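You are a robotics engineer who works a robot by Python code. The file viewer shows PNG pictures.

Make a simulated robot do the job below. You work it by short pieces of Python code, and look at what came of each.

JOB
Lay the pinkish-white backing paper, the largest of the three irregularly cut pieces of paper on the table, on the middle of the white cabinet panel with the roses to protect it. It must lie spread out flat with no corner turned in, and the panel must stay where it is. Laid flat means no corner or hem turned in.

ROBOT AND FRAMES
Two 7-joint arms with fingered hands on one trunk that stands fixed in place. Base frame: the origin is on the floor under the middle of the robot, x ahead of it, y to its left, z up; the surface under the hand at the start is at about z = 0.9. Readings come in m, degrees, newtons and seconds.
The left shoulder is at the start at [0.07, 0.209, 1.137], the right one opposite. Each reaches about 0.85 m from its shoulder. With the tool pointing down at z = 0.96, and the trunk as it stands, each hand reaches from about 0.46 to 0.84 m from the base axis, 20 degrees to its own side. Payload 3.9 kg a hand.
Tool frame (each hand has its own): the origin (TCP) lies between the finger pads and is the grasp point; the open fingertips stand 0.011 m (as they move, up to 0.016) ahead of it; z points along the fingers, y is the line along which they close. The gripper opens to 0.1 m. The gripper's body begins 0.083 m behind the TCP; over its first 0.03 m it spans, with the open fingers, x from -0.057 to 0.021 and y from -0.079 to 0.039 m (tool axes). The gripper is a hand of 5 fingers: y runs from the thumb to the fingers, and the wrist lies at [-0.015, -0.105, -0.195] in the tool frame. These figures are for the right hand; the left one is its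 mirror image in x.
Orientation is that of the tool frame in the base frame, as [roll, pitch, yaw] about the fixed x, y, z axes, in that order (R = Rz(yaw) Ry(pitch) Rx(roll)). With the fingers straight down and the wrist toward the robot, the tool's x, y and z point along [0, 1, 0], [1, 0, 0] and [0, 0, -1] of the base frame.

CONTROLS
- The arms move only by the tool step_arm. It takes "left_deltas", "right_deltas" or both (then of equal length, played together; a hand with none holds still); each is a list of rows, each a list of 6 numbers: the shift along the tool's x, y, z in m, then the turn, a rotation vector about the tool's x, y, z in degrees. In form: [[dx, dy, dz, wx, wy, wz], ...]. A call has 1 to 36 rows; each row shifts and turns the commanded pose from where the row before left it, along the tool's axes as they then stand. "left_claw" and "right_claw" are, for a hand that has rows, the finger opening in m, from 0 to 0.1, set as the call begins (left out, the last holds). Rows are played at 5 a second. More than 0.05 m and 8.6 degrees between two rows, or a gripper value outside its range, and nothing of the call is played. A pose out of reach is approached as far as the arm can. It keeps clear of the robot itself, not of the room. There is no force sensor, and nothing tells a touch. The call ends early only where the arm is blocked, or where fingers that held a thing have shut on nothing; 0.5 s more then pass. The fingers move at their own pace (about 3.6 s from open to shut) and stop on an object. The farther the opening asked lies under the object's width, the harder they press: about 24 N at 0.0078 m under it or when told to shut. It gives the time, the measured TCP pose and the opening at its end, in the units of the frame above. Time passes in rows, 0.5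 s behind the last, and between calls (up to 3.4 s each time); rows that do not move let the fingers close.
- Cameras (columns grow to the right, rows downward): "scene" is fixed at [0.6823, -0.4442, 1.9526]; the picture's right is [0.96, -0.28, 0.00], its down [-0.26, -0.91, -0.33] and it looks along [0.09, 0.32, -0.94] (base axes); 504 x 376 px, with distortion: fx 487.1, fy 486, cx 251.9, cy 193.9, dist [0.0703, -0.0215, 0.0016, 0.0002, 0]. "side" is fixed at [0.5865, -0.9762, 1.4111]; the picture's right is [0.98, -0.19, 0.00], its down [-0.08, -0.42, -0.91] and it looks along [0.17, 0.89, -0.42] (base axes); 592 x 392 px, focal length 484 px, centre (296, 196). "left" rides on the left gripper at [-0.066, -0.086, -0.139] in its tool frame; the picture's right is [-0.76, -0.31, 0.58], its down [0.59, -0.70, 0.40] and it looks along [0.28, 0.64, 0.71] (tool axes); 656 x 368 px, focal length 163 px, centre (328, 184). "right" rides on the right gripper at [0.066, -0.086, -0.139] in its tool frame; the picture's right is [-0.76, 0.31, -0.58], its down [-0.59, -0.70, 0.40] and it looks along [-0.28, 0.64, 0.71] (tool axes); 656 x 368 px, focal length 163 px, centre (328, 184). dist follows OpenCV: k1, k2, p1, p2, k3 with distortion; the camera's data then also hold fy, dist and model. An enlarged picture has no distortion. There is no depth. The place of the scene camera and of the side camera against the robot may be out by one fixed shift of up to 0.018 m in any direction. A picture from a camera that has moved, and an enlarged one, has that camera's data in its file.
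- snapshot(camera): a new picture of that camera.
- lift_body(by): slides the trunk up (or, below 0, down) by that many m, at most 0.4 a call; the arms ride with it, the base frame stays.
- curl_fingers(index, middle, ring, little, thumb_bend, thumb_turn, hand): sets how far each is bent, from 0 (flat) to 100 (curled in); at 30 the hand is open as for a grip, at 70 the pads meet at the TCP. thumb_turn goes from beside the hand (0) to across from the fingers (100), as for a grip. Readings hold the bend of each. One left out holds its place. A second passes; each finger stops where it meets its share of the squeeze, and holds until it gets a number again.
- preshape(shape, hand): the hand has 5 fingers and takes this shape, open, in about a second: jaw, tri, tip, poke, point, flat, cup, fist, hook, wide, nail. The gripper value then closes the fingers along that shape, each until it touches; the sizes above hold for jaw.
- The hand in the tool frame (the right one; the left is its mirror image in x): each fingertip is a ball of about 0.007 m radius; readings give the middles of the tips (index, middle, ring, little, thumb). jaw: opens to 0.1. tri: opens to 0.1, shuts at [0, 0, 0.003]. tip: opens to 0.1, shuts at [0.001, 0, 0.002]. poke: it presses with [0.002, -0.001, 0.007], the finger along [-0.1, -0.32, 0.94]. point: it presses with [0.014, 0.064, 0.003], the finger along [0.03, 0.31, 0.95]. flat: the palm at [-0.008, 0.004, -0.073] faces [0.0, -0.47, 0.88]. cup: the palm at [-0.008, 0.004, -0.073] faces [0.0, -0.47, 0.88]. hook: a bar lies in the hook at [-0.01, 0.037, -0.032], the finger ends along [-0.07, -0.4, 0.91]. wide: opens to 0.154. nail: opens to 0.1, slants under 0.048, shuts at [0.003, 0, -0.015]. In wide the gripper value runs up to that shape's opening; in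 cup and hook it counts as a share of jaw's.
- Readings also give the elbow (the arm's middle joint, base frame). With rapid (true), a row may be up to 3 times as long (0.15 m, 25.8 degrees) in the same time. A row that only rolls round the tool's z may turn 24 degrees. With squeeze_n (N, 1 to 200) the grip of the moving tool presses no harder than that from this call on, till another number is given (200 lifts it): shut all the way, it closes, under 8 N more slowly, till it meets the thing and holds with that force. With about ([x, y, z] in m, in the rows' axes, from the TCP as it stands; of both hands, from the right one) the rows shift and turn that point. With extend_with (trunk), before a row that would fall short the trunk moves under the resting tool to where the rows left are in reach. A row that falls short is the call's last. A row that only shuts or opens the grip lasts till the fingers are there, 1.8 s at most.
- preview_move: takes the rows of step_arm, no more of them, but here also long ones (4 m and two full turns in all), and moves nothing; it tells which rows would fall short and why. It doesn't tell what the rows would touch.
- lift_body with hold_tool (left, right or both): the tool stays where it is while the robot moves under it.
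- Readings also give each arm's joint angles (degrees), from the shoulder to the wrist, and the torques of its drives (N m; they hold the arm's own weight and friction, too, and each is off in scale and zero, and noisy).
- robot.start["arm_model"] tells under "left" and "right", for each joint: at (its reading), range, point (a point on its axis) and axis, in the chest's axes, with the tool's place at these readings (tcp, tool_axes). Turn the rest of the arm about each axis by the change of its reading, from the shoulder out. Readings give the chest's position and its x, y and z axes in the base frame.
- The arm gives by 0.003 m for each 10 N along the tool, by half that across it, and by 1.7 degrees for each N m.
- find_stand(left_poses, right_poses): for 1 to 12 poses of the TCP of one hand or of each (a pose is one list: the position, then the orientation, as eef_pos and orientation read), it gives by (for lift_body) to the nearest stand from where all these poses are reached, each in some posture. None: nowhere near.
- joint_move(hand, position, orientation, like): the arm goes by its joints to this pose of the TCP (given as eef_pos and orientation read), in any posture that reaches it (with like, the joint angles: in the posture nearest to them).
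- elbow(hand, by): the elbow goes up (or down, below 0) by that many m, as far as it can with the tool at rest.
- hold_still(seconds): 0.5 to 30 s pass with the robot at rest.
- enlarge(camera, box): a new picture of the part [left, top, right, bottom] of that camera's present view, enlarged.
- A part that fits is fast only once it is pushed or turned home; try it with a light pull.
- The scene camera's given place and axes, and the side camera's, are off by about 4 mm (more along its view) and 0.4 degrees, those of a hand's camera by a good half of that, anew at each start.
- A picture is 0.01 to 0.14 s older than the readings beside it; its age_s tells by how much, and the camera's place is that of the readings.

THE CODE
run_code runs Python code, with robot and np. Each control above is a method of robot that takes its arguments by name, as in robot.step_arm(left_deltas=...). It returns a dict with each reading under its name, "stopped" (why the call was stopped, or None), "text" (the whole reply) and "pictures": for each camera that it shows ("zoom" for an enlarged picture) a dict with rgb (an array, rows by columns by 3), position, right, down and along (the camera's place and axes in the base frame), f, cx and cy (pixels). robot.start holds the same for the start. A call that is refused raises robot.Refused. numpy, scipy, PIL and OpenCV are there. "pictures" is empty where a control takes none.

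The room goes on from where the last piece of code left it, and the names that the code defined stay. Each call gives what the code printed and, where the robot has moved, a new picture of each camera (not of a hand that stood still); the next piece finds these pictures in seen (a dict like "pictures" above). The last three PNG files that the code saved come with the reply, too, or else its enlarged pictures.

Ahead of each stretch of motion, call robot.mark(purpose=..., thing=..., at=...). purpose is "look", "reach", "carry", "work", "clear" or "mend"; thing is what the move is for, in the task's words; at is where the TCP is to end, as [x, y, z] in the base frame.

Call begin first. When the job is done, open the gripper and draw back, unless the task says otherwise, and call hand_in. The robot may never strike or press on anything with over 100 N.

Request:
begin()

```text
The code runs in /workdir/runs/start0.
t: 0.0
left_eef_pos: [0.5879, 0.1119, 1.1919]
left_orientation: [180.0, 0.0, 82.3]
left_opening: 0.0999
left_shape: jaw
left_bend: [30.0, 30.0, 30.0, 30.0, 30.0, 98.0]
left_fingertips: [[-0.0063, 0.0549, 0.0001], [0.0104, 0.0574, 0.0043], [0.0284, 0.058, 0.0009], [0.0423, 0.0535, -0.0201], [0.0001, -0.0576, 0.0025]]
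left_joint angles: [144.0, 35.3, 58.7, 88.8, 86.6, 78.6, -162.8]
left_joint torques: [12.08, -1.32, 6.57, -5.02, -0.38, -0.63, 0.07]
left_elbow: [0.2301, 0.3557, 1.3323]
right_eef_pos: [0.3677, -0.2261, 1.1954]
right_orientation: [-180.0, 0.0, 82.3]
right_opening: 0.0999
right_shape: jaw
right_bend: [30.0, 30.0, 30.0, 30.0, 30.0, 98.0]
right_fingertips: [[0.0066, 0.0547, -0.0006], [-0.0118, 0.0569, 0.0039], [-0.0282, 0.0563, -0.0012], [-0.0432, 0.0534, -0.021], [-0.0005, -0.0577, 0.0028]]
right_joint angles: [146.1, 76.6, 86.5, 130.5, -33.2, -128.4, 106.5]
right_joint torques: [5.98, -5.62, 5.7, -4.85, -0.55, -0.17, 0.07]
right_elbow: [0.1229, -0.4834, 1.2143]
trunk travel left (down, up): [-0.779, 0.061]
chest position: [0.0007, -0.0005, 1.1369]
chest axes: [[1.0, 0.0, 0.0], [0.0, 1.0, 0.0], [0.0, 0.0, 1.0]]
at 0 s; pictures: scene, right, left, side
```

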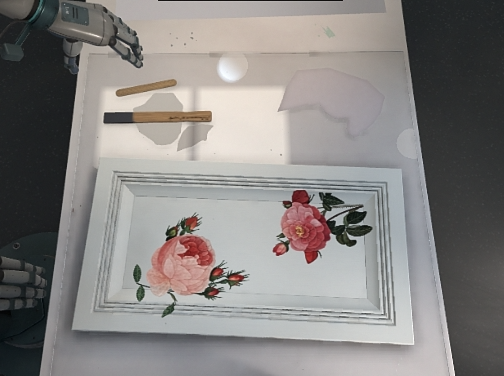

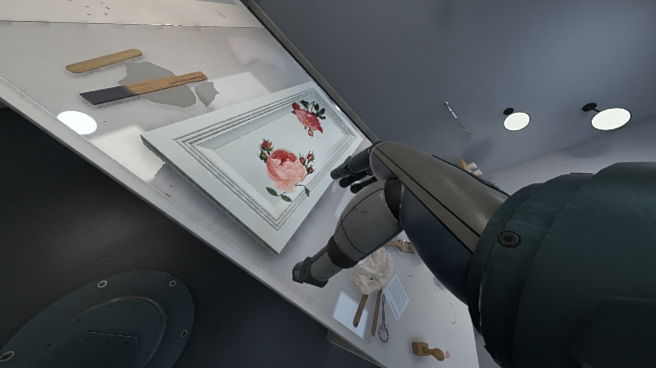

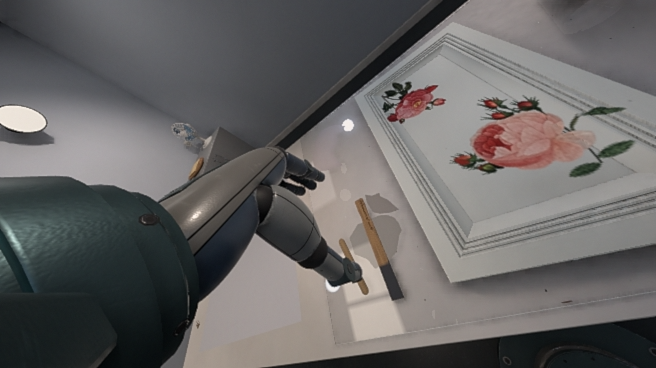

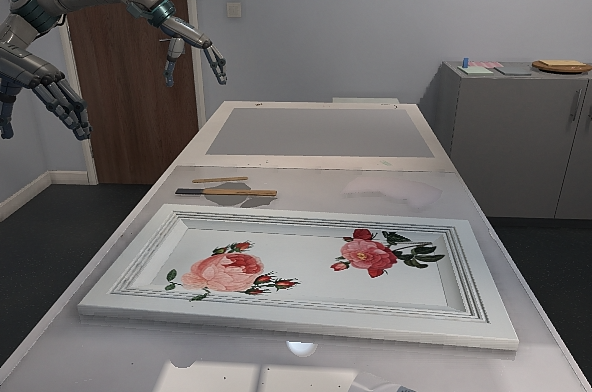

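```python
print(robot.start.keys())
for k,v in robot.start['pictures'].items(): print(k,{a:b for a,b in v.items() if a!='rgb'})
print(robot.start['arm_model'])
z1=robot.enlarge(camera='scene',box=[265,50,405,155])
z2=robot.enlarge(camera='side',box=[330,155,460,225])
z3=robot.enlarge(camera='scene',box=[60,130,430,370])
for z in (z1,z2,z3): print({a:b for a,b in z['pictures']['zoom'].items() if a!='rgb'}, z['pictures']['zoom']['rgb'].shape)
```

```text
dict_keys(['stopped', 'text', 't', 'left_eef_pos', 'left_orientation', 'left_opening', 'left_shape', 'left_bend', 'left_fingertips', 'left_joint angles', 'left_joint torques', 'left_elbow', 'right_eef_pos', 'right_orientation', 'right_opening', 'right_shape', 'right_bend', 'right_fingertips', 'right_joint angles', 'right_joint torques', 'right_elbow', 'trunk travel left (down, up)', 'chest position', 'chest axes', 'pictures', 'arm_model'])
scene {'position': array([ 0.6823, -0.4442,  1.9526]), 'right': array([ 0.9607, -0.2775,  0.    ]), 'down': array([-0.2615, -0.9053, -0.3346]), 'along': array([ 0.0929,  0.3215, -0.9424]), 'f': 487.1, 'cx': 251.9, 'cy': 193.9, 'fy': 486.0, 'dist': array([ 0.0703, -0.0215,  0.0016,  0.0002,  0.    ]), 'model': 'radial', 'age_s': 0.073}
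right {'position': array([ 0.2931, -0.1504,  1.3345]), 'right': array([ 0.2048, -0.7924,  0.5747]), 'down': array([-0.7757, -0.4895, -0.3985]), 'along': array([ 0.5971, -0.3641, -0.7149]), 'f': 163.3, 'cx': 328.0, 'cy': 184.0, 'age_s': 0.051}
left {'position': array([0.4946, 0.0572, 1.3308]), 'right': array([-0.4058, -0.7091, -0.5766]), 'down': array([-0.6182,  0.6776, -0.3982]), 'along': array([ 0.6731,  0.195 , -0.7133]), 'f': 163.3, 'cx': 328.0, 'cy': 184.0, 'age_s': 0.032}
side {'position': array([ 0.5865, -0.9762,  1.4111]), 'right': array([ 0.9813, -0.1924,  0.    ]), 'down': array([-0.0814, -0.4151, -0.9061]), 'along': array([ 0.1743,  0.8892, -0.423 ]), 'f': 483.6, 'cx': 296.0, 'cy': 196.0, 'age_s': 0.077}
{'left': {'at': [143.96, 35.31, 58.7, 88.77, 86.55, 78.56, -162.83], 'range': [[-66.0, 170.0], [-23.0, 147.0], [-147.0, 147.0], [2.0, 144.0], [-164.0, 164.0], [-164.0, 164.0], [-172.0, 172.0]], 'point': [[0.07, 0.1395, 0.0], [0.07, 0.2087, 0.0], [0.1115, 0.2587, 0.057], [0.2294, 0.3546, 0.1929], [0.3209, 0.2984, 0.224], [0.486, 0.1415, 0.2487], [0.5189, 0.1371, 0.2048]], 'axis': [[0.0, -1.0, 0.0], [-0.8086, 0.0, 0.5884], [-0.4802, -0.5779, -0.6599], [0.5142, 0.424, -0.7455], [-0.7208, 0.6847, -0.1077], [0.0144, 0.8328, 0.5534], [-0.5965, 0.0803, 0.7986]], 'slides': [False, False, False, False, False, False, False], 'tcp': [0.5883, 0.1126, 0.0538], 'tool_axes': [[0.1335, 0.9911, 0.0001], [0.9911, -0.1335, 0.0], [0.0, 0.0001, -1.0]]}, 'right': {'at': [146.15, 76.56, 86.5, 130.53, -33.24, -128.38, 106.47], 'range': [[-66.0, 170.0], [-23.0, 147.0], [-147.0, 147.0], [2.0, 144.0], [-164.0, 164.0], [-164.0, 164.0], [-172.0, 172.0]], 'point': [[0.07, -0.1395, 0.0], [0.07, -0.2087, 0.0], [0.0812, -0.2928, 0.0167], [0.1248, -0.4821, 0.0785], [0.1786, -0.4124, 0.1476], [0.2623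, -0.2272, 0.2533], [0.2951, -0.2316, 0.2094]], 'axis': [[0.0, -1.0, 0.0], [0.8305, 0.0, -0.5571], [0.1295, -0.9726, 0.1931], [-0.7959, 0.0142, 0.6053], [0.3654, 0.8084, 0.4615], [0.9883, 0.1147, 0.1003], [0.5965, -0.0801, -0.7986]], 'slides': [False, False, False, False, False, False, False], 'tcp': [0.3685, -0.2264, 0.0583], 'tool_axes': [[0.1334, 0.9911, 0.0002], [0.9911, -0.1334, 0.0], [0.0, 0.0002, -1.0]]}}
{'position': array([ 0.6823, -0.4442,  1.9526]), 'right': array([ 0.9607, -0.2775,  0.    ]), 'down': array([-0.2615, -0.9053, -0.3346]), 'along': array([ 0.0929,  0.3215, -0.9424]), 'f': 1749.8, 'cx': -44.6, 'cy': 515.6, 'age_s': 0.073} (376, 504, 3)
{'position': array([ 0.5865, -0.9762,  1.4111]), 'right': array([ 0.9813, -0.1924,  0.    ]), 'down': array([-0.0814, -0.4151, -0.9061]), 'along': array([ 0.1743,  0.8892, -0.423 ]), 'f': 2202.5, 'cx': -154.8, 'cy': 223.3, 'age_s': 0.077} (392, 592, 3)
{'position': array([ 0.6823, -0.4442,  1.9526]), 'right': array([ 0.9607, -0.2775,  0.    ]), 'down': array([-0.2615, -0.9053, -0.3346]), 'along': array([ 0.0929,  0.3215, -0.9424]), 'f': 670.4, 'cx': 261.1, 'cy': 111.9, 'age_s': 0.073} (376, 504, 3)
at 0 s; pictures: 002_zoom.png, 003_zoom.png, 004_zoom.png
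```

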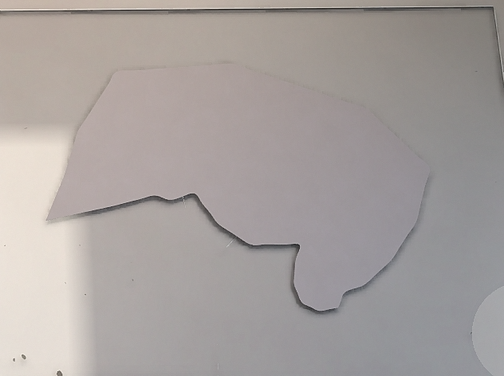

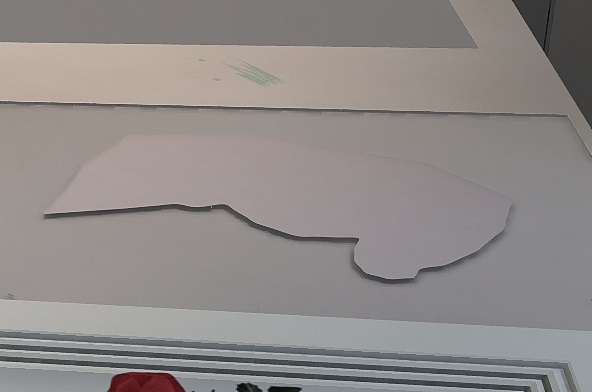

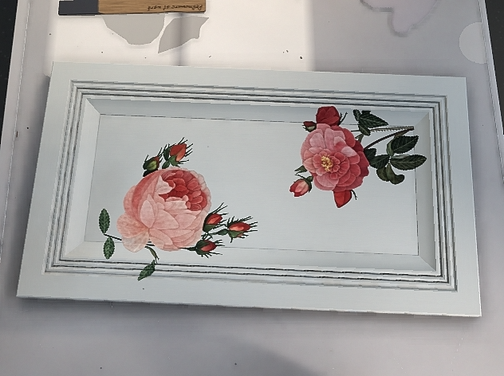

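```python
import cv2
from PIL import Image
from scipy.spatial.transform import Rotation as Rot
def ray(c,u,v):
    if 'dist' in c:
        K=np.array([[c['f'],0,c['cx']],[0,c['fy'],c['cy']],[0,0,1]])
        x,y=cv2.undistortPoints(np.array([[[u,v]]],float),K,np.array(c['dist']))[0,0]
    else: x,y=(u-c['cx'])/c['f'],(v-c['cy'])/c['f']
    d=np.array(c['along'])+x*np.array(c['right'])+y*np.array(c['down'])
    return np.array(c['position']),d/np.linalg.norm(d)
def onz(c,u,v,z):
    o,d=ray(c,u,v); return o+d*(z-o[2])/d[2]
def tri(*obs):
    A=np.zeros((3,3));b=np.zeros(3);rs=[]
    for c,u,v in obs:
        o,d=ray(c,u,v);M=np.eye(3)-np.outer(d,d);A+=M;b+=M@o;rs.append((o,M))
    p=np.linalg.solve(A,b); return p,[round(float(np.linalg.norm(M@(p-o))),4) for o,M in rs]
def proj(c,p):
    q=np.array(p)-c['position'];z=q@c['along'];x=q@c['right']/z;y=q@c['down']/z
    if 'dist' in c:
        k1,k2,p1,p2,k3=c['dist'];r2=x*x+y*y;k=1+k1*r2+k2*r2*r2
        x,y=x*k+2*p1*x*y+p2*(r2+2*x*x),y*k+p1*(r2+2*y*y)+2*p2*x*y
    return np.array([c['cx']+c['f']*x,c['cy']+c.get('fy',c['f'])*y])
np.set_printoptions(precision=4,suppress=True)
A=z1['pictures']['zoom'];B=z2['pictures']['zoom'];C=z3['pictures']['zoom']
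S=robot.start['pictures']['scene'];D=robot.start['pictures']['side']
for a,b in [((47,220),(44,213)),((113,71),(126,136)),((431,171),(513,201)),((298,245),(358,238)),((192,194),(225,205)),((339,307),(414,277)),((494,8),(567,115))]:
    print(a,tri((A,*a),(B,*b)))
print('panel')
for a,b in [((17,297),(78,305)),((481,316),(518,342)),((465,78),(467,220)),((53,63),(163,204))]:
    print(a,tri((C,*a),(D,*b)))
zs=[robot.enlarge(camera='side',box=b)['pictures']['zoom'] for b in ([60,190,300,350],[300,200,540,360])]
zt=robot.enlarge(camera='scene',box=[80,50,240,170])['pictures']['zoom']
```

```text
(47, 220) (array([0.9093, 0.1053, 0.8929]), [0.0029, 0.0029])
(113, 71) (array([0.9896, 0.2068, 0.8915]), [0.0031, 0.0031])
(431, 171) (array([1.1747, 0.0678, 0.8937]), [0.0025, 0.0025])
(298, 245) (array([1.0679, 0.039 , 0.8936]), [0.0035, 0.0035])
(192, 194) (array([1.0121, 0.0968, 0.8925]), [0.0039, 0.0039])
(339, 307) (array([ 1.0778, -0.0128,  0.8941]), [0.003, 0.003])
(494, 8) (array([1.2662, 0.1795, 0.8943]), [0.0024, 0.0024])
panel
(17, 297) (array([ 0.3541, -0.2701,  0.9099]), [0.0033, 0.0033])
(481, 316) (array([ 1.0131, -0.4909,  0.9114]), [0.0036, 0.0036])
(465, 78) (array([ 1.1314, -0.1281,  0.9153]), [0.0027, 0.0027])
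(53, 63) (array([0.4733, 0.0932, 0.9107]), [0.0024, 0.0024])
at 0 s; pictures: 005_zoom.png, 006_zoom.png, 007_zoom.png
```

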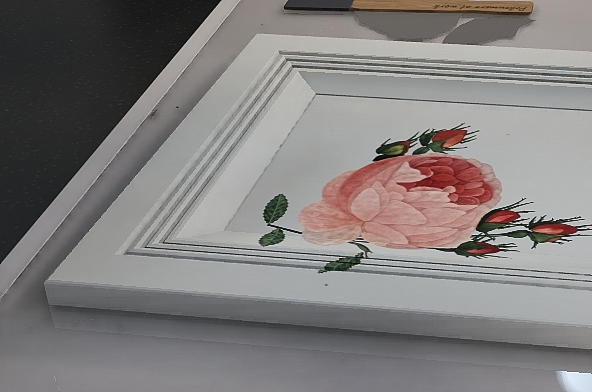

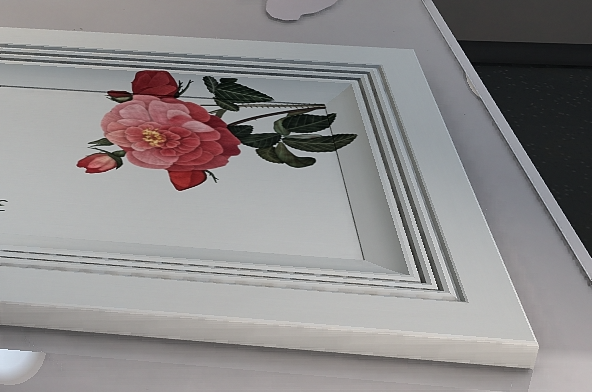

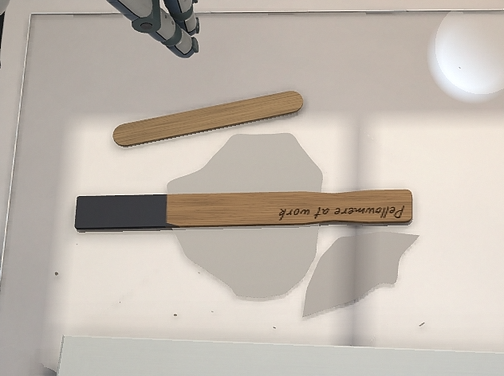

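```python
L=robot.start['pictures']['left'];Rr=robot.start['pictures']['right']
def zoom_at(cam,c,p,w):
    u,v=proj(c,p);H,W=c['rgb'].shape[:2];h=w*H/W
    l=int(round(np.clip(u-w/2,0,W-w)));t=int(round(np.clip(v-h/2,0,H-h)))
    return robot.enlarge(camera=cam,box=[l,t,l+int(w),t+int(round(h))])['pictures']['zoom']
def crop(c,p,r=60,s=3):
    u,v=np.round(proj(c,p)).astype(int)
    im=cv2.copyMakeBorder(c['rgb'],r,r,r,r,cv2.BORDER_CONSTANT)[v:v+2*r,u:u+2*r]
    im=cv2.resize(im,None,fx=s,fy=s,interpolation=cv2.INTER_CUBIC)
    return im,(u-r,v-r)
pts={'c1':[0.3541,-0.2701,0.9099],'c4':[0.4733,0.0932,0.9107],'c3':[1.1314,-0.1281,0.9153],'c2':[1.0131,-0.4909,0.9114]}
cal={}
rows=[]
for n,p in pts.items():
    row=[]
    for cam,c in (('scene',S),('side',D),('left',L),('right',Rr)):
        z=zoom_at(cam,c,p,c['rgb'].shape[1]/6)
        im,o=crop(z,p,50,3);cal[n,cam]=(z,o);row.append(im)
    rows.append(np.hstack(row))
Image.fromarray(np.vstack(rows)).save('cal.png')
```

```text
Traceback (most recent call last):
  File "code3", line 19, in <module>
    im,o=crop(z,p,50,3);cal[n,cam]=(z,o);row.append(im)
         ~~~~^^^^^^^^^^
  File "code3", line 10, in crop
    im=cv2.resize(im,None,fx=s,fy=s,interpolation=cv2.INTER_CUBIC)
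cv2.error: OpenCV(4.12.0) /io/opencv/modules/imgproc/src/resize.cpp:4208: error: (-215:Assertion failed) !ssize.empty() in function 'resize'
at 0 s; pictures: 008_zoom.png, 009_zoom.png, 010_zoom.png
```

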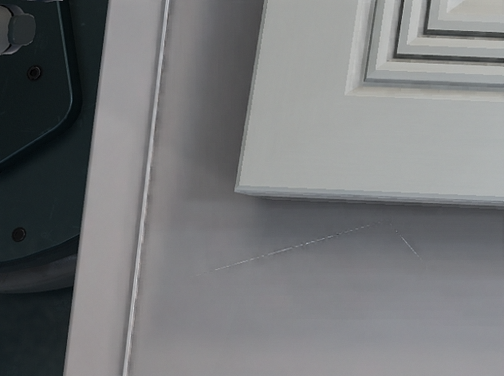

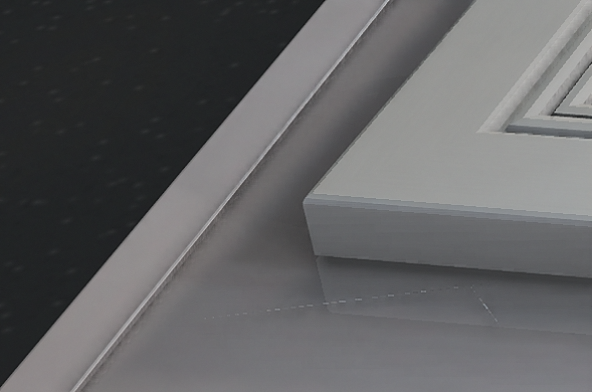

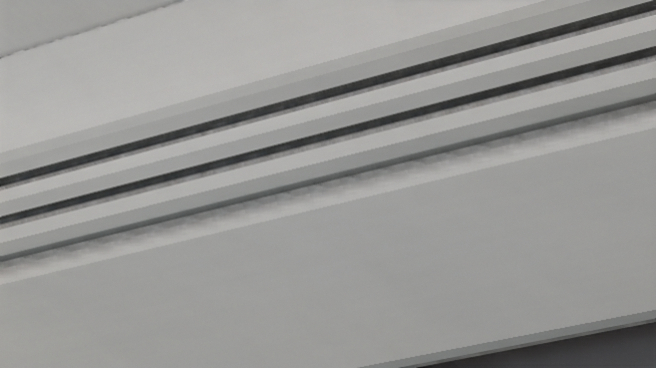

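```python
pts={'c1':[0.3541,-0.2701,0.9099],'c4':[0.4733,0.0932,0.9107],'c3':[1.1314,-0.1281,0.9153],
     'tool0':onz(zt,76,228,0.897),'tool1':onz(zt,411,222,0.897),'sp':onz(zt,302,318,0.893)}
cal={};rows=[]
for n,p in pts.items():
    row=[]
    for cam,c in (('scene',S),('side',D),('left',L),('right',Rr)):
        u,v=proj(c,p);H,W=c['rgb'].shape[:2]
        if not(0<u<W and 0<v<H): row.append(np.zeros((300,300,3),np.uint8));continue
        z=zoom_at(cam,c,p,W/6)
        im,o=crop(z,p,50,3);cal[n,cam]=(z,o)
        im=im.copy();cv2.drawMarker(im,(151,151),(255,0,0),cv2.MARKER_CROSS,8,1);row.append(im)
    rows.append(np.hstack(row))
Image.fromarray(np.vstack(rows[:3])).save('cal.png');Image.fromarray(np.vstack(rows[3:])).save('cal2.png')
print(pts)
```

```text
{'c1': [0.3541, -0.2701, 0.9099], 'c4': [0.4733, 0.0932, 0.9107], 'c3': [1.1314, -0.1281, 0.9153], 'tool0': array([0.4944, 0.1904, 0.897 ]), 'tool1': array([0.7438, 0.1238, 0.897 ]), 'sp': array([0.6443, 0.0699, 0.893 ])}
at 0 s; pictures: cal.png, cal2.png
```

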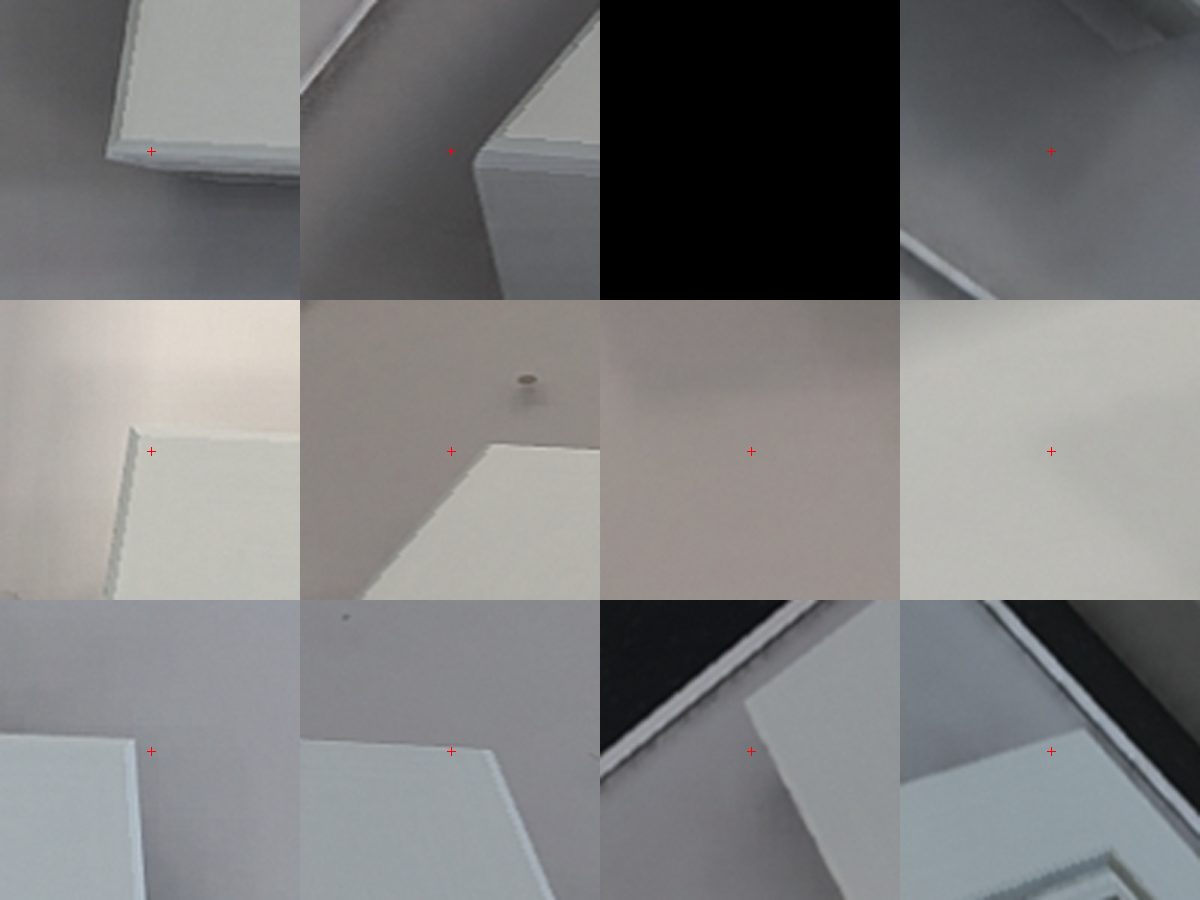

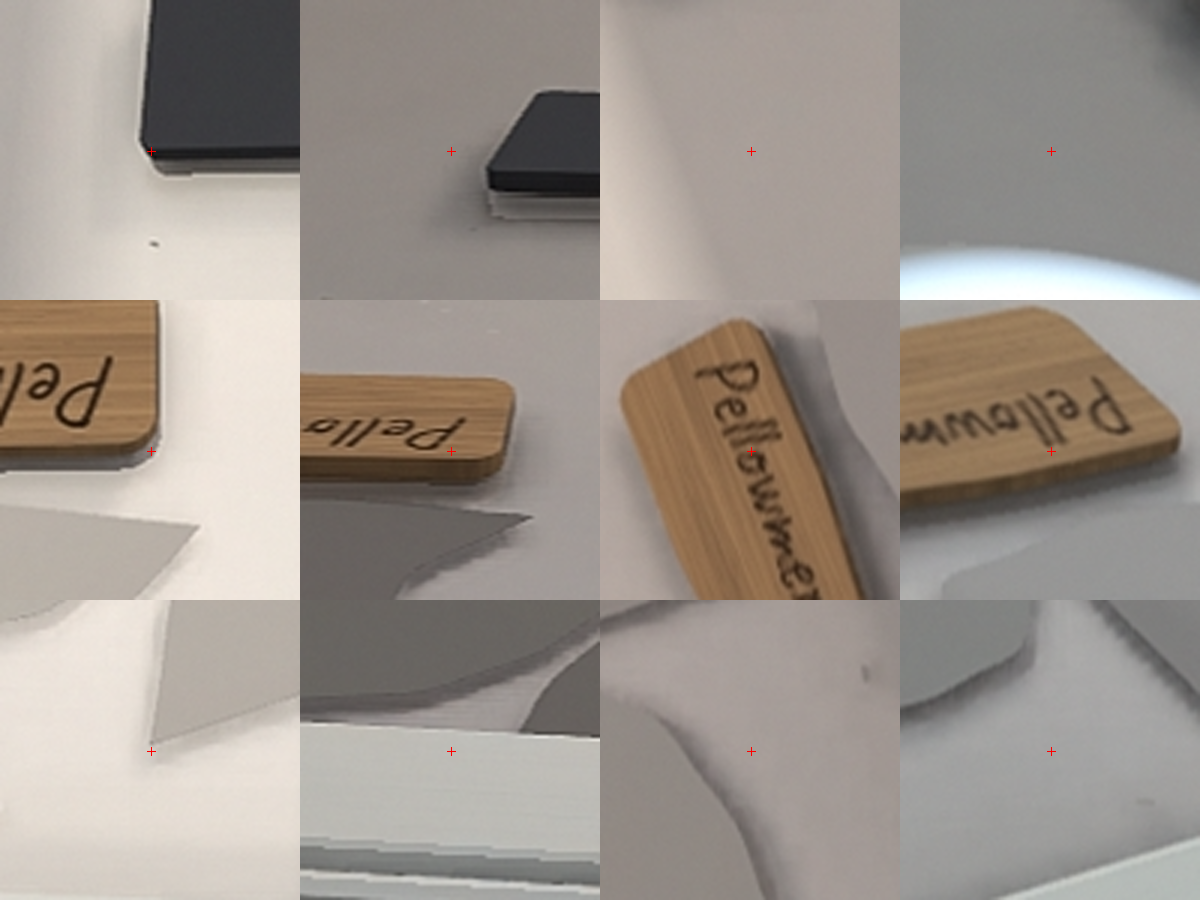

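```python
def rect(c,p,half=0.05,res=0.0004):
    n=int(2*half/res);g=(np.arange(n)-n/2)*res
    X,Y=np.meshgrid(p[0]+g,p[1]-g);P=np.stack([X,Y,np.full_like(X,p[2])],-1)-c['position']
    z=P@c['along'];u=c['cx']+c['f']*(P@c['right'])/z;v=c['cy']+c['f']*(P@c['down'])/z
    return cv2.remap(c['rgb'],(u-.5).astype(np.float32),(v-.5).astype(np.float32),cv2.INTER_CUBIC)
feat={'c1':np.array([0.3541,-0.2701,0.911]),'c4':np.array([0.4733,0.0932,0.911]),'tool0':onz(zt,120,212,0.897),'tool1':onz(zt,385,212,0.897),
      'bud1':onz(C,225,232,0.90),'bud2':onz(C,168,155,0.90),'bud3':onz(C,305,182,0.90),'leaf':onz(C,107,228,0.90)}
cams={'scene':S,'side':D,'left':L,'right':Rr}
Z={};rows=[]
for n,p in feat.items():
    row=[]
    for cam,c in cams.items():
        u,v=proj(c,p);H,W=c['rgb'].shape[:2]
        if not(0<u<W and 0<v<H): row.append(np.zeros((300,300,3),np.uint8));continue
        z=zoom_at(cam,c,p,W/6);Z[n,cam]=z
        row.append(rect(z,p,0.06))
    rows.append(np.hstack(row))
Image.fromarray(np.vstack(rows[:4])).save('cal.png');Image.fromarray(np.vstack(rows[4:])).save('cal2.png')
```

```text
at 0 s; pictures: cal.png, cal2.png
```

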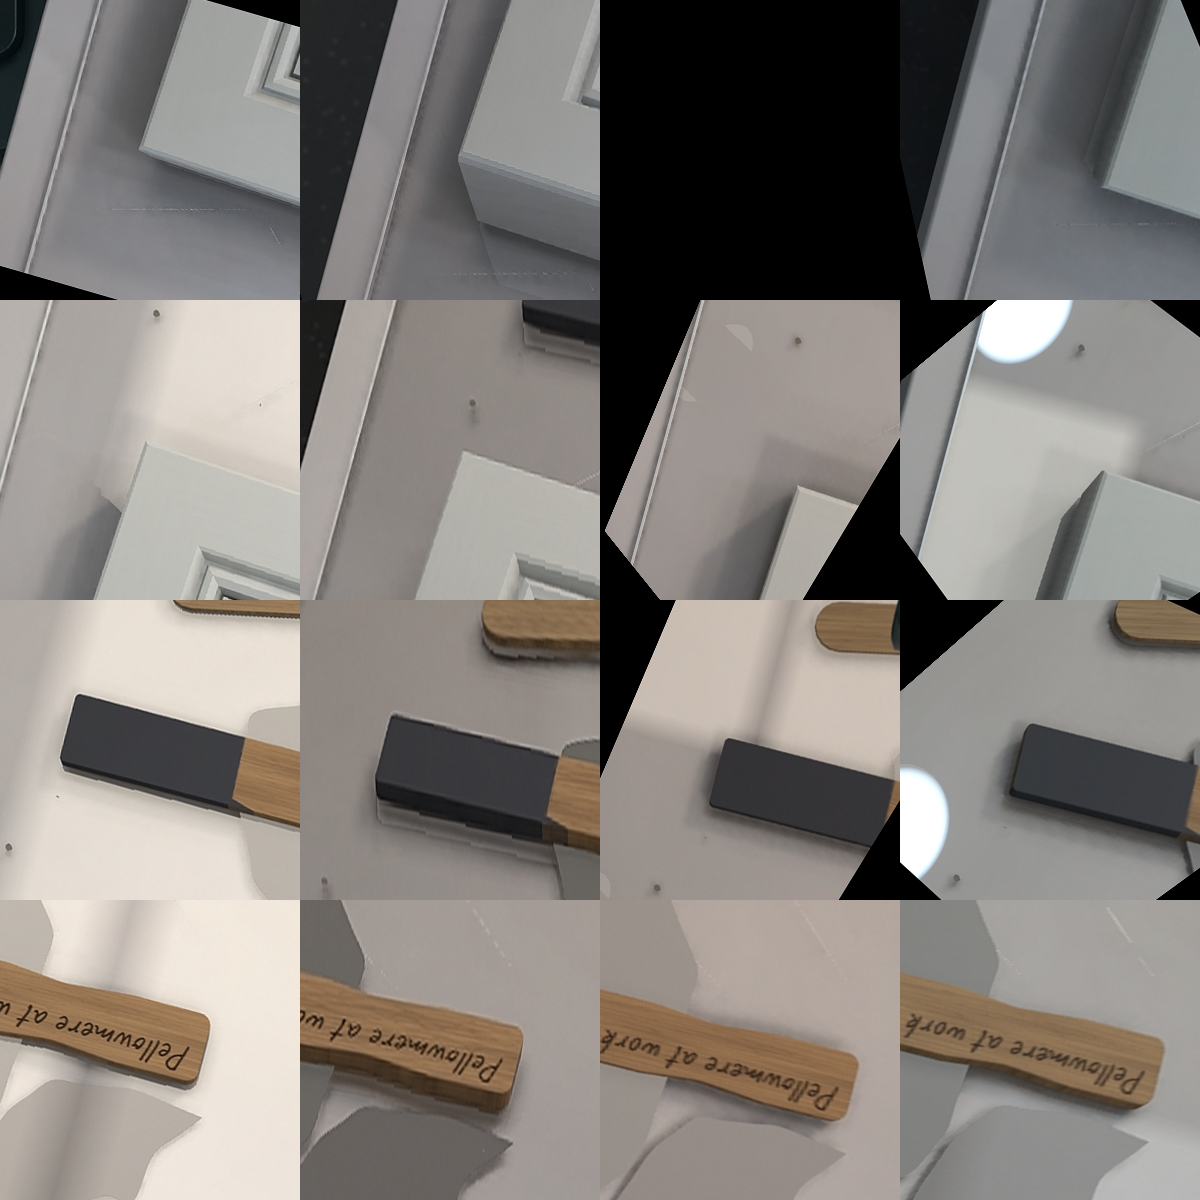

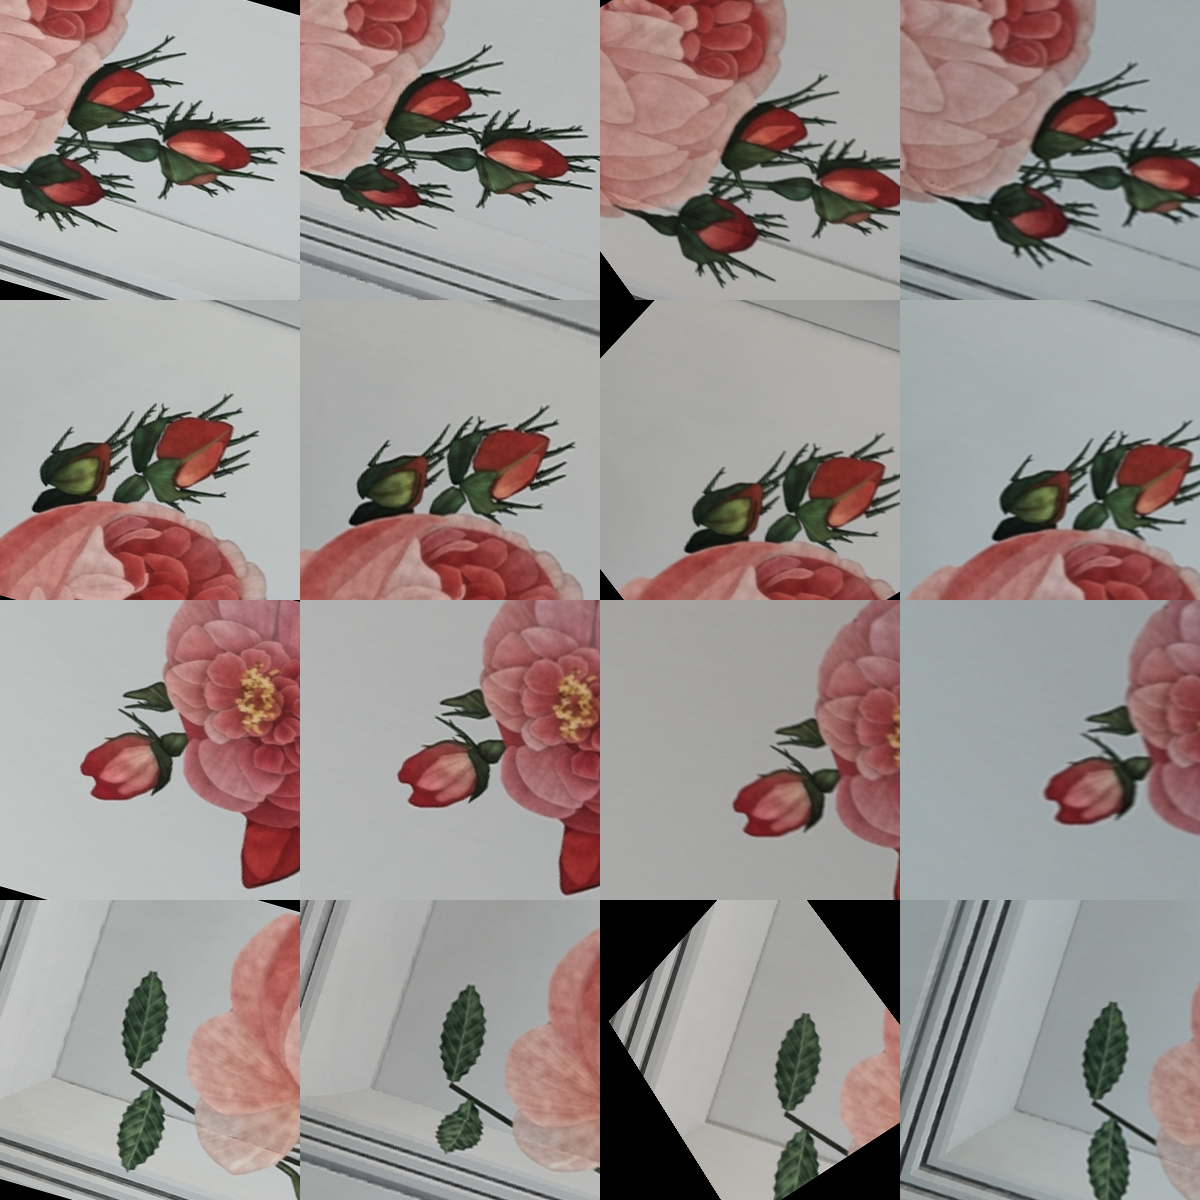

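```python
def Rm(o): return Rot.from_euler('xyz',o,degrees=True).as_matrix()
def tips(r,h): return np.array(r[h+'_eef_pos'])+np.array(r[h+'_fingertips'])@Rm(r[h+'_orientation']).T
st=robot.start
rows=[];FT={}
for h in ('left','right'):
    T=tips(st,h);row=[]
    for cam in ('scene','side'):
        for i in (1,4):
            c=cams[cam];u,v=proj(c,T[i]);H,W=c['rgb'].shape[:2]
            if not(0<u<W and 0<v<H): row.append(np.zeros((320,320,3),np.uint8));continue
            z=zoom_at(cam,c,T[i],W/6);im,o=crop(z,T[i],80,2);im=im.copy();FT[h,cam,i]=(z,o)
            for t in T:
                q=(proj(z,t)-o)*2;cv2.drawMarker(im,tuple(int(a) for a in q),(255,0,0),cv2.MARKER_CROSS,8,1)
            row.append(im)
    rows.append(np.hstack(row))
Image.fromarray(np.vstack(rows)).save('cal.png')
```

```text
at 0 s; pictures: cal.png
```

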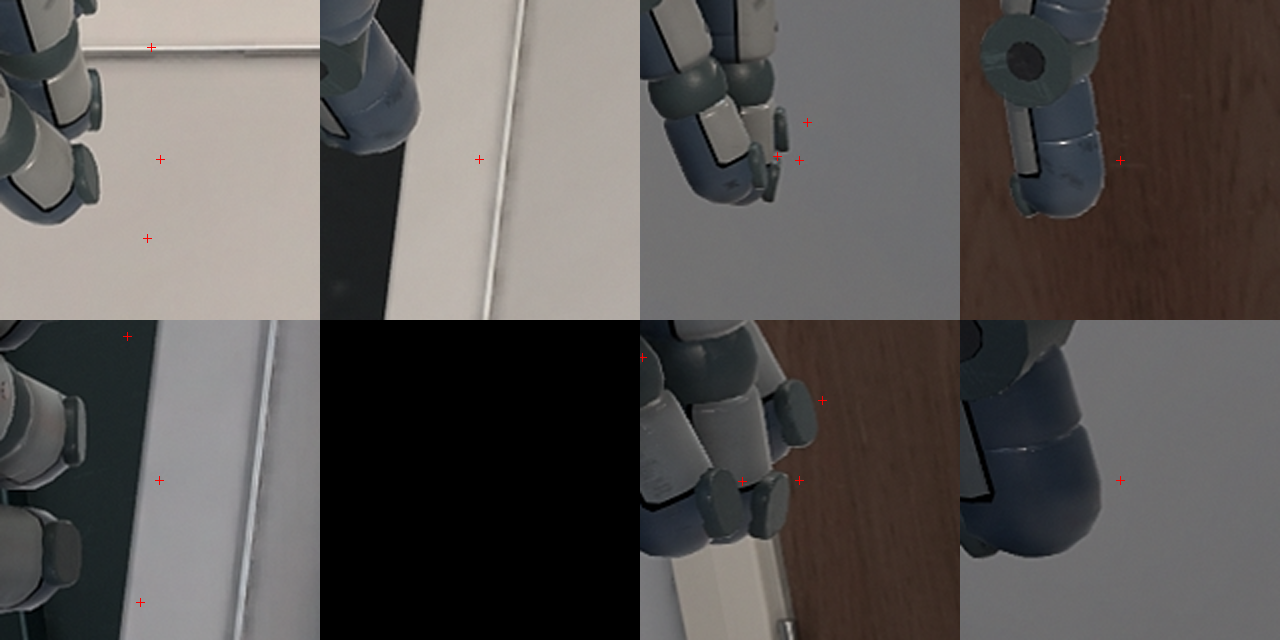

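```python
from scipy.optimize import least_squares
obs=[]  # (name, cam, ray dir in nominal frame)
def addpatch(name,n,cam,i,j):
    p=feat[n];P=np.array([p[0]+(i-150)*.0004,p[1]-(j-150)*.0004,p[2]]);d=P-cams[cam]['position'];obs.append((name,cam,d/np.linalg.norm(d)))
man={('c1','c1'):{'scene':(139,151),'side':(158,157),'right':(201,187)},
('c4','c4'):{'scene':(147,142),'side':(163,151),'left':(198,187),'right':(203,171)},
('speck','c4'):{'scene':(156,14),'side':(172,103),'left':(198,41),'right':(181,49)},
('t0','tool0'):{'scene':(77,94),'side':(92,113),'left':(126,138),'right':(128,124)},
('sp','tool1'):{'scene':(202,217),'side':(214,243),'left':(246,254),'right':(249,241)}}
for (name,n),d in man.items():
    for cam,(i,j) in d.items(): addpatch(name,n,cam,i,j)
for name,n,(i,j),r in [('bud1','bud1',(150,120),45),('bud2','bud2',(150,160),45),('bud3','bud3',(140,150),45),('leaf','leaf',(145,125),45),('txt','tool1',(160,150),22)]:
    g=lambda cam:cv2.cvtColor(rect(Z[n,cam],feat[n],0.06),cv2.COLOR_RGB2GRAY)
    t=g('scene')[j-r:j+r,i-r:i+r]
    for cam in cams:
        m=cv2.matchTemplate(g(cam),t,cv2.TM_CCOEFF_NORMED);_,s,_,l=cv2.minMaxLoc(m);print(name,cam,round(s,2),l[0]+r,l[1]+r,end=' | ')
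        addpatch(name,n,cam,l[0]+r,l[1]+r)
    print()
for cam,(i,j) in {'scene':(135,140),'side':(190,150),'left':(145,104),'right':(185,129)}.items():
    z,o=cal['c3',cam];obs.append(('c3',cam,ray(z,o[0]+i/3,o[1]+j/3)[1]))
for k,(a,b) in enumerate([((47,220),(44,213)),((113,71),(126,136)),((431,171),(513,201)),((298,245),(358,238))]):
    obs.append((f'p{k}','scene',ray(A,a[0]+.5,a[1]+.5)[1]));obs.append((f'p{k}','side',ray(B,b[0]+.5,b[1]+.5)[1]))
known=[]
for h,cam,i,k,(u,v) in [('left','scene',4,4,(60,112)),('left','side',4,4,(106,180)),('left','scene',1,0,(48,188)),('left','side',1,0,(82,170)),('right','side',4,4,(75,175))]:
    z,o=FT[h,cam,i];known.append((tips(st,h)[k],cam,ray(z,o[0]+u/2,o[1]+v/2)[1]))
names=sorted({o[0] for o in obs});cn=list(cams)
def init(n):
    Aa=np.zeros((3,3));b=np.zeros(3)
    for m,cam,d in obs:
        if m==n: M=np.eye(3)-np.outer(d,d);Aa+=M;b+=M@cams[cam]['position']
    return np.linalg.solve(Aa,b)
x0=np.concatenate([np.zeros(27)]+[init(n) for n in names])
def unpack(x):
    cc={c:(x[6*i:6*i+3]+(x[24:27] if i<2 else 0),x[6*i+3:6*i+6]) for i,c in enumerate(cn)}
    return cc,{n:x[27+3*i:30+3*i] for i,n in enumerate(names)}
def res(x):
    cc,P=unpack(x);r=[]
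    for lst,sg in (([(P[n],c,d) for n,c,d in obs],0.0006),(known,0.0015)):
        for p,cam,d in lst:
            d2=Rot.from_rotvec(cc[cam][1]).apply(d);q=p-cams[cam]['position']-cc[cam][0];r+=list((q-d2*(q@d2))/sg)
    for i in range(4):
        k=1 if i<2 else .55;r+=list(x[6*i:6*i+3]/(0.003*k))+list(x[6*i+3:6*i+6]/(np.radians(.3)*k))
    r+=list(x[24:27]/0.012)
    for grp in (['c1','c4','c3'],['bud1','bud2','bud3','leaf'],['p0','p1','p2','p3'],['speck','sp']):
        zz=np.array([P[n][2] for n in grp]);r+=list((zz-zz.mean())/0.0004)
    return np.array(r)
sol=least_squares(res,x0);cc,P=unpack(sol.x);print(sol.cost,len(sol.fun))
cov=np.linalg.inv(sol.jac.T@sol.jac)
for c in cc: print(c,cc[c][0],np.degrees(cc[c][1]))
for i,n in enumerate(names): print(n,P[n],np.sqrt(np.diag(cov))[27+3*i:30+3*i])
```

```text
bud1 scene 1.0 150 120 | bud1 side 0.98 168 129 | bud1 left 0.99 203 159 | bud1 right 0.97 213 148 | 
bud2 scene 1.0 150 160 | bud2 side 0.98 167 172 | bud2 left 0.99 202 200 | bud2 right 0.98 210 187 | 
bud3 scene 1.0 140 150 | bud3 side 0.99 157 157 | bud3 left 0.98 192 187 | bud3 right 0.98 204 174 | 
leaf scene 1.0 145 125 | leaf side 1.0 163 138 | leaf left 1.0 198 167 | leaf right 0.99 205 156 | 
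txt scene 1.0 160 150 | txt side 0.89 174 162 | txt left 0.88 209 190 | txt right 0.88 215 174 | 
11.92107181934788 208
scene [ 0.0128 -0.0033 -0.005 ] [-0.2496 -0.2309  0.2823]
side [ 0.0116  0.0003 -0.0008] [0.1435 0.0781 0.0603]
left [-0.0032  0.0008  0.0015] [ 0.0145 -0.0778  0.0425]
right [-0.0011 -0.0008 -0.0002] [ 0.0793  0.0226 -0.1397]
bud1 [ 0.6926 -0.2596  0.9072] [0.0011 0.0013 0.0015]
bud2 [ 0.6361 -0.131   0.9072] [0.0009 0.0012 0.0015]
bud3 [ 0.8309 -0.2294  0.9071] [0.0015 0.0013 0.0015]
c1 [ 0.371  -0.2824  0.9199] [0.001  0.0014 0.0015]
c3 [ 1.1412 -0.1346  0.9199] [0.0024 0.0015 0.0015]
c4 [0.4898 0.079  0.9199] [0.0008 0.0013 0.0015]
leaf [ 0.5164 -0.206   0.9072] [0.0008 0.0012 0.0015]
p0 [0.9177 0.0912 0.9013] [0.0017 0.0018 0.0018]
p1 [0.9962 0.1904 0.9011] [0.002  0.0022 0.0019]
p2 [1.1805 0.0565 0.9012] [0.0027 0.002  0.0019]
p3 [1.0749 0.0274 0.9012] [0.0023 0.0018 0.0018]
sp [0.7611 0.0974 0.9011] [0.0012 0.0014 0.0016]
speck [0.4896 0.1397 0.9011] [0.0008 0.0014 0.0016]
t0 [0.5169 0.1985 0.9045] [0.0008 0.0016 0.0017]
txt [0.7442 0.122  0.9046] [0.0012 0.0015 0.0016]
at 0 s; pictures: none, as the robot has not moved
```

```python
def fix(c,cam):
    if cam not in('scene','side'): return c
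    c=dict(c);Rc=Rot.from_rotvec(cc[cam][1]);c['position']=c['position']+cc[cam][0]
    for k in('right','down','along'): c[k]=Rc.apply(c[k])
    return c
Af=fix(A,'scene');Cf=fix(C,'scene')
out_px=[(47,220),(62,180),(77,130),(113,71),(170,68),(230,64),(300,84),(362,105),(431,171),(417,220),(395,258),(365,286),(343,294),(339,307),(320,311),(303,304),(294,283),(298,245),(250,244),(220,226),(192,194),(172,199),(155,196)]
outline=np.array([onz(Af,u+.5,v+.5,0.9012) for u,v in out_px]);print(outline[:,:2])
m=cv2.moments((outline[:,:2]*1000).astype(np.float32));cen=np.array([m['m10'],m['m01']])/m['m00']/1000;print('centroid',cen,'area',m['m00']/1e6)
print(cv2.minAreaRect((outline[:,:2]*1000).astype(np.float32)))
pan=np.array([onz(Cf,u,v,0.92) for u,v in [(17,297),(481,316),(465,78),(53,63)]]);print(pan,pan.mean(0))
fld=np.array([onz(Cf,u,v,0.907) for u,v in [(84,241),(417,255),(412,124),(100,114)]]);print(fld,fld.mean(0))
AM=robot.start['arm_model']
def fk(h,q):
    a=AM[h];T=np.eye(4);pts=[]
    for i in range(7):
        p=np.array(a['point'][i]);ax=np.array(a['axis'][i]);pts.append(T[:3,:3]@p+T[:3,3])
        R=Rot.from_rotvec(ax/np.linalg.norm(ax)*np.radians(q[i]-a['at'][i])).as_matrix();M=np.eye(4);M[:3,:3]=R;M[:3,3]=p-R@p;T=T@M
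    return T[:3,:3]@np.array(a['tcp'])+T[:3,3],T[:3,:3]@np.array(a['tool_axes']).T,np.array(pts)
a=AM['left'];p,R,pp=fk('left',a['at']);print((pp-p)@R);print(np.array(a['axis'])@R)
for e in (2,10,20,30,40,50):
    q=list(a['at']);q[3]=e;p,R,pp=fk('left',q);print(e,np.linalg.norm(pp[5]-pp[1]))
```

```text
[[ 0.9178  0.0911]
 [ 0.9365  0.1177]
 [ 0.9579  0.1523]
 [ 0.996   0.1906]
 [ 1.035   0.1822]
 [ 1.0763  0.174 ]
 [ 1.118   0.1456]
 [ 1.1537  0.1181]
 [ 1.181   0.0564]
 [ 1.1583  0.0237]
 [ 1.1339  0.0007]
 [ 1.1073 -0.0134]
 [ 1.0912 -0.015 ]
 [ 1.0853 -0.0233]
 [ 1.0722 -0.0227]
 [ 1.0631 -0.0148]
 [ 1.0625  0.0015]
 [ 1.0746  0.0275]
 [ 1.0438  0.0369]
 [ 1.0288  0.0553]
 [ 1.0183  0.0836]
 [ 1.004   0.0836]
 [ 0.9936  0.0889]]
centroid [1.0651 0.0939] area 0.02837692718177202
((1058.4627685546875, 88.44076538085938), (162.56959533691406, 237.65460205078125), 53.607059478759766)
[[ 0.3722 -0.2825  0.92  ]
 [ 1.0231 -0.4948  0.92  ]
 [ 1.1401 -0.1355  0.92  ]
 [ 0.4888  0.0757  0.92  ]] [ 0.7561 -0.2093  0.92  ]
[[ 0.4802 -0.2256  0.907 ]
 [ 0.9665 -0.3852  0.907 ]
 [ 1.032  -0.184   0.907 ]
 [ 0.5445 -0.0287  0.907 ]] [ 0.7558 -0.2059  0.907 ]
[[-0.0425 -0.5173  0.0538]
 [ 0.026  -0.5265  0.0538]
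 [ 0.0811 -0.4921 -0.0032]
 [ 0.1919 -0.388  -0.1391]
 [ 0.1485 -0.2898 -0.1702]
 [ 0.015  -0.1052 -0.1949]
 [ 0.015  -0.0721 -0.151 ]]
[[-0.9911  0.1335 -0.0001]
 [-0.1079 -0.8014 -0.5884]
 [-0.6369 -0.3988  0.6598]
 [ 0.4888  0.453   0.7455]
 [ 0.5824 -0.8058  0.1078]
 [ 0.8274 -0.0969 -0.5533]
 [ 0.     -0.6019 -0.7986]]
2 0.6259702841715351
10 0.6278301804271325
20 0.6258797953611932
30 0.6191949502187478
40 0.6078274705952835
50 0.5918655832995332
at 0 s; pictures: none, as the robot has not moved
```

```python
R0=np.array([[0,1,0],[1,0,0],[0,0,-1.]]).T
def ori(az,pitch=0,lean=0):
    # az: heading of tool y; pitch: fingers swing forward; lean: about tool y
    return Rot.from_euler('z',az,degrees=True).as_matrix()@Rot.from_euler('y',-pitch,degrees=True).as_matrix()@Rot.from_euler('x',lean,degrees=True).as_matrix()@R0
def eul(R): return list(Rot.from_matrix(R).as_euler('xyz',degrees=True))
W=np.array([0.015,-0.1052,-0.1949]);SH=np.array([0.0707,0.2082])
tipf=np.array([0.011,0.102,-0.025])
for pit in (15,20,24):
  for x in (0.93,0.94,0.945,0.95):
    R=ori(-7,pit);p=np.array([x,0.104,0.908])-R@tipf;w=p+R@W
    r=robot.find_stand(left_poses=[list(p)+eul(R)])
    print(pit,x,w,round(np.linalg.norm(w[:2]-SH),4),r['text'][:200])
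```

```text
15 0.93 [0.6882 0.1377 1.0185] 0.6215 by: None
15 0.94 [0.6982 0.1377 1.0185] 0.6314 by: None
15 0.945 [0.7032 0.1377 1.0185] 0.6364 by: None
15 0.95 [0.7082 0.1377 1.0185] 0.6414 by: None
20 0.93 [0.6796 0.1388 0.9968] 0.6128 by: None
20 0.94 [0.6896 0.1388 0.9968] 0.6227 by: None
20 0.945 [0.6946 0.1388 0.9968] 0.6277 by: None
20 0.95 [0.6996 0.1388 0.9968] 0.6327 by: None
24 0.93 [0.674  0.1395 0.9789] 0.6072 by: None
24 0.94 [0.684  0.1395 0.9789] 0.6172 by: None
24 0.945 [0.689  0.1395 0.9789] 0.6221 by: None
24 0.95 [0.694  0.1395 0.9789] 0.6271 by: None
at 0 s; pictures: scene, side
```

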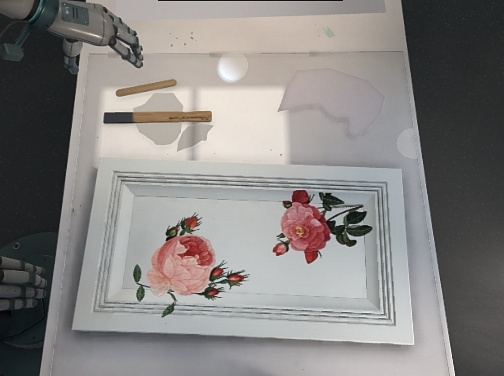

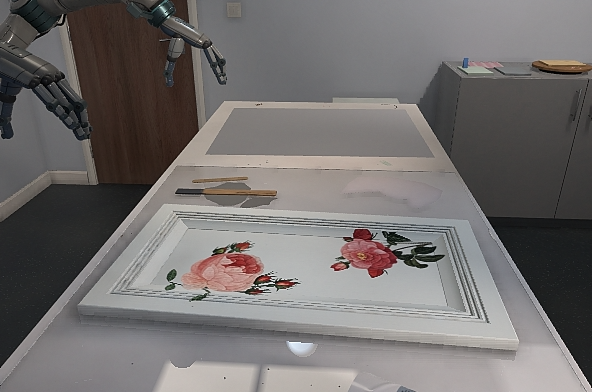

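```python
def rows_to(p0,Ra,wps):
    rows=[];p=np.array(p0,float);R=Ra
    for q,Q in wps:
        rows.append(list(R.T@(np.array(q)-p))+list(Rot.from_matrix(R.T@Q).as_rotvec(degrees=True)));p=np.array(q);R=Q
    return [[float(a) for a in r] for r in rows]
for x in (0.88,0.90,0.91,0.92):
    R=ori(-7,20);p=np.array([x,0.104,0.908])-R@tipf;w=p+R@W
    r=robot.find_stand(left_poses=[list(p)+eul(R)])
    print(x,round(np.linalg.norm(w[:2]-SH),4),r['text'][:300])
p0=np.array(st['left_eef_pos']);Ra=Rm(st['left_orientation'])
for x in (0.92,0.93,0.935,0.94,0.945,0.95,0.97):
    R=ori(-7,20);p=np.array([x,0.104,0.908+0.14])-R@tipf;w=p+R@W
    r=robot.preview_move(left_deltas=rows_to(p0,Ra,[(p,R)]))
    print(x,round(np.linalg.norm(w[:2]-SH),4),r['text'][:600])
```

```text
0.88 0.5632 by: -0.1
0.9 0.583 by: -0.1
0.91 0.5929 by: -0.1
0.92 0.6029 by: None
0.92 0.6029 every row is in reach
left fingertips at the last pose, as now bent (base frame): [[0.883, 0.092, 1.007], [0.888, 0.109, 1.004], [0.89, 0.126, 1.008], [0.881, 0.142, 1.027], [0.779, 0.111, 0.966]]
0.93 0.6128 every row is in reach
left fingertips at the last pose, as now bent (base frame): [[0.893, 0.092, 1.007], [0.898, 0.109, 1.004], [0.9, 0.126, 1.008], [0.891, 0.142, 1.027], [0.789, 0.111, 0.966]]
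0.935 0.6178 every row is in reach
left fingertips at the last pose, as now bent (base frame): [[0.898, 0.092, 1.007], [0.903, 0.109, 1.004], [0.905, 0.126, 1.008], [0.896, 0.142, 1.027], [0.794, 0.111, 0.966]]
0.94 0.6227 every row is in reach
left fingertips at the last pose, as now bent (base frame): [[0.903, 0.092, 1.007], [0.908, 0.109, 1.004], [0.91, 0.126, 1.008], [0.901, 0.142, 1.027], [0.799, 0.111, 0.966]]
0.945 0.6277 every row is in reach
left fingertips at the last pose, as now bent (base frame): [[0.908, 0.092, 1.007], [0.913, 0.109, 1.004], [0.915, 0.126, 1.008], [0.906, 0.142, 1.027], [0.804, 0.111, 0.966]]
0.95 0.6327 left hand would fall short: row 1 (row 1: joint 7 at its end (1 is at the shoulder); short by 0.011 m and 1.0 degrees; no clear posture reaches the last pose from here; with extend_with the robot looks for a place from which the rows are in reach)
left fingertips at the last pose, as now bent (base frame): [[0.913, 0.092, 1.007], [0.918, 0.109, 1.004], [0.92, 0.126, 1.008], [0.911, 0.142, 1.027], [0.809, 0.111, 0.966]]
0.97 0.6526 left hand would fall short: row 1 (row 1: joint 7 at its end (1 is at the shoulder); short by 0.045 m and 2.0 degrees; no clear posture reaches the last pose from here; with extend_with the robot looks for a place from which the rows are in reach)
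left fingertips at the last pose, as now bent (base frame): [[0.933, 0.092, 1.007], [0.938, 0.109, 1.004], [0.94, 0.126, 1.008], [0.931, 0.142, 1.027], [0.829, 0.111, 0.966]]
at 0 s; pictures: scene, side
```

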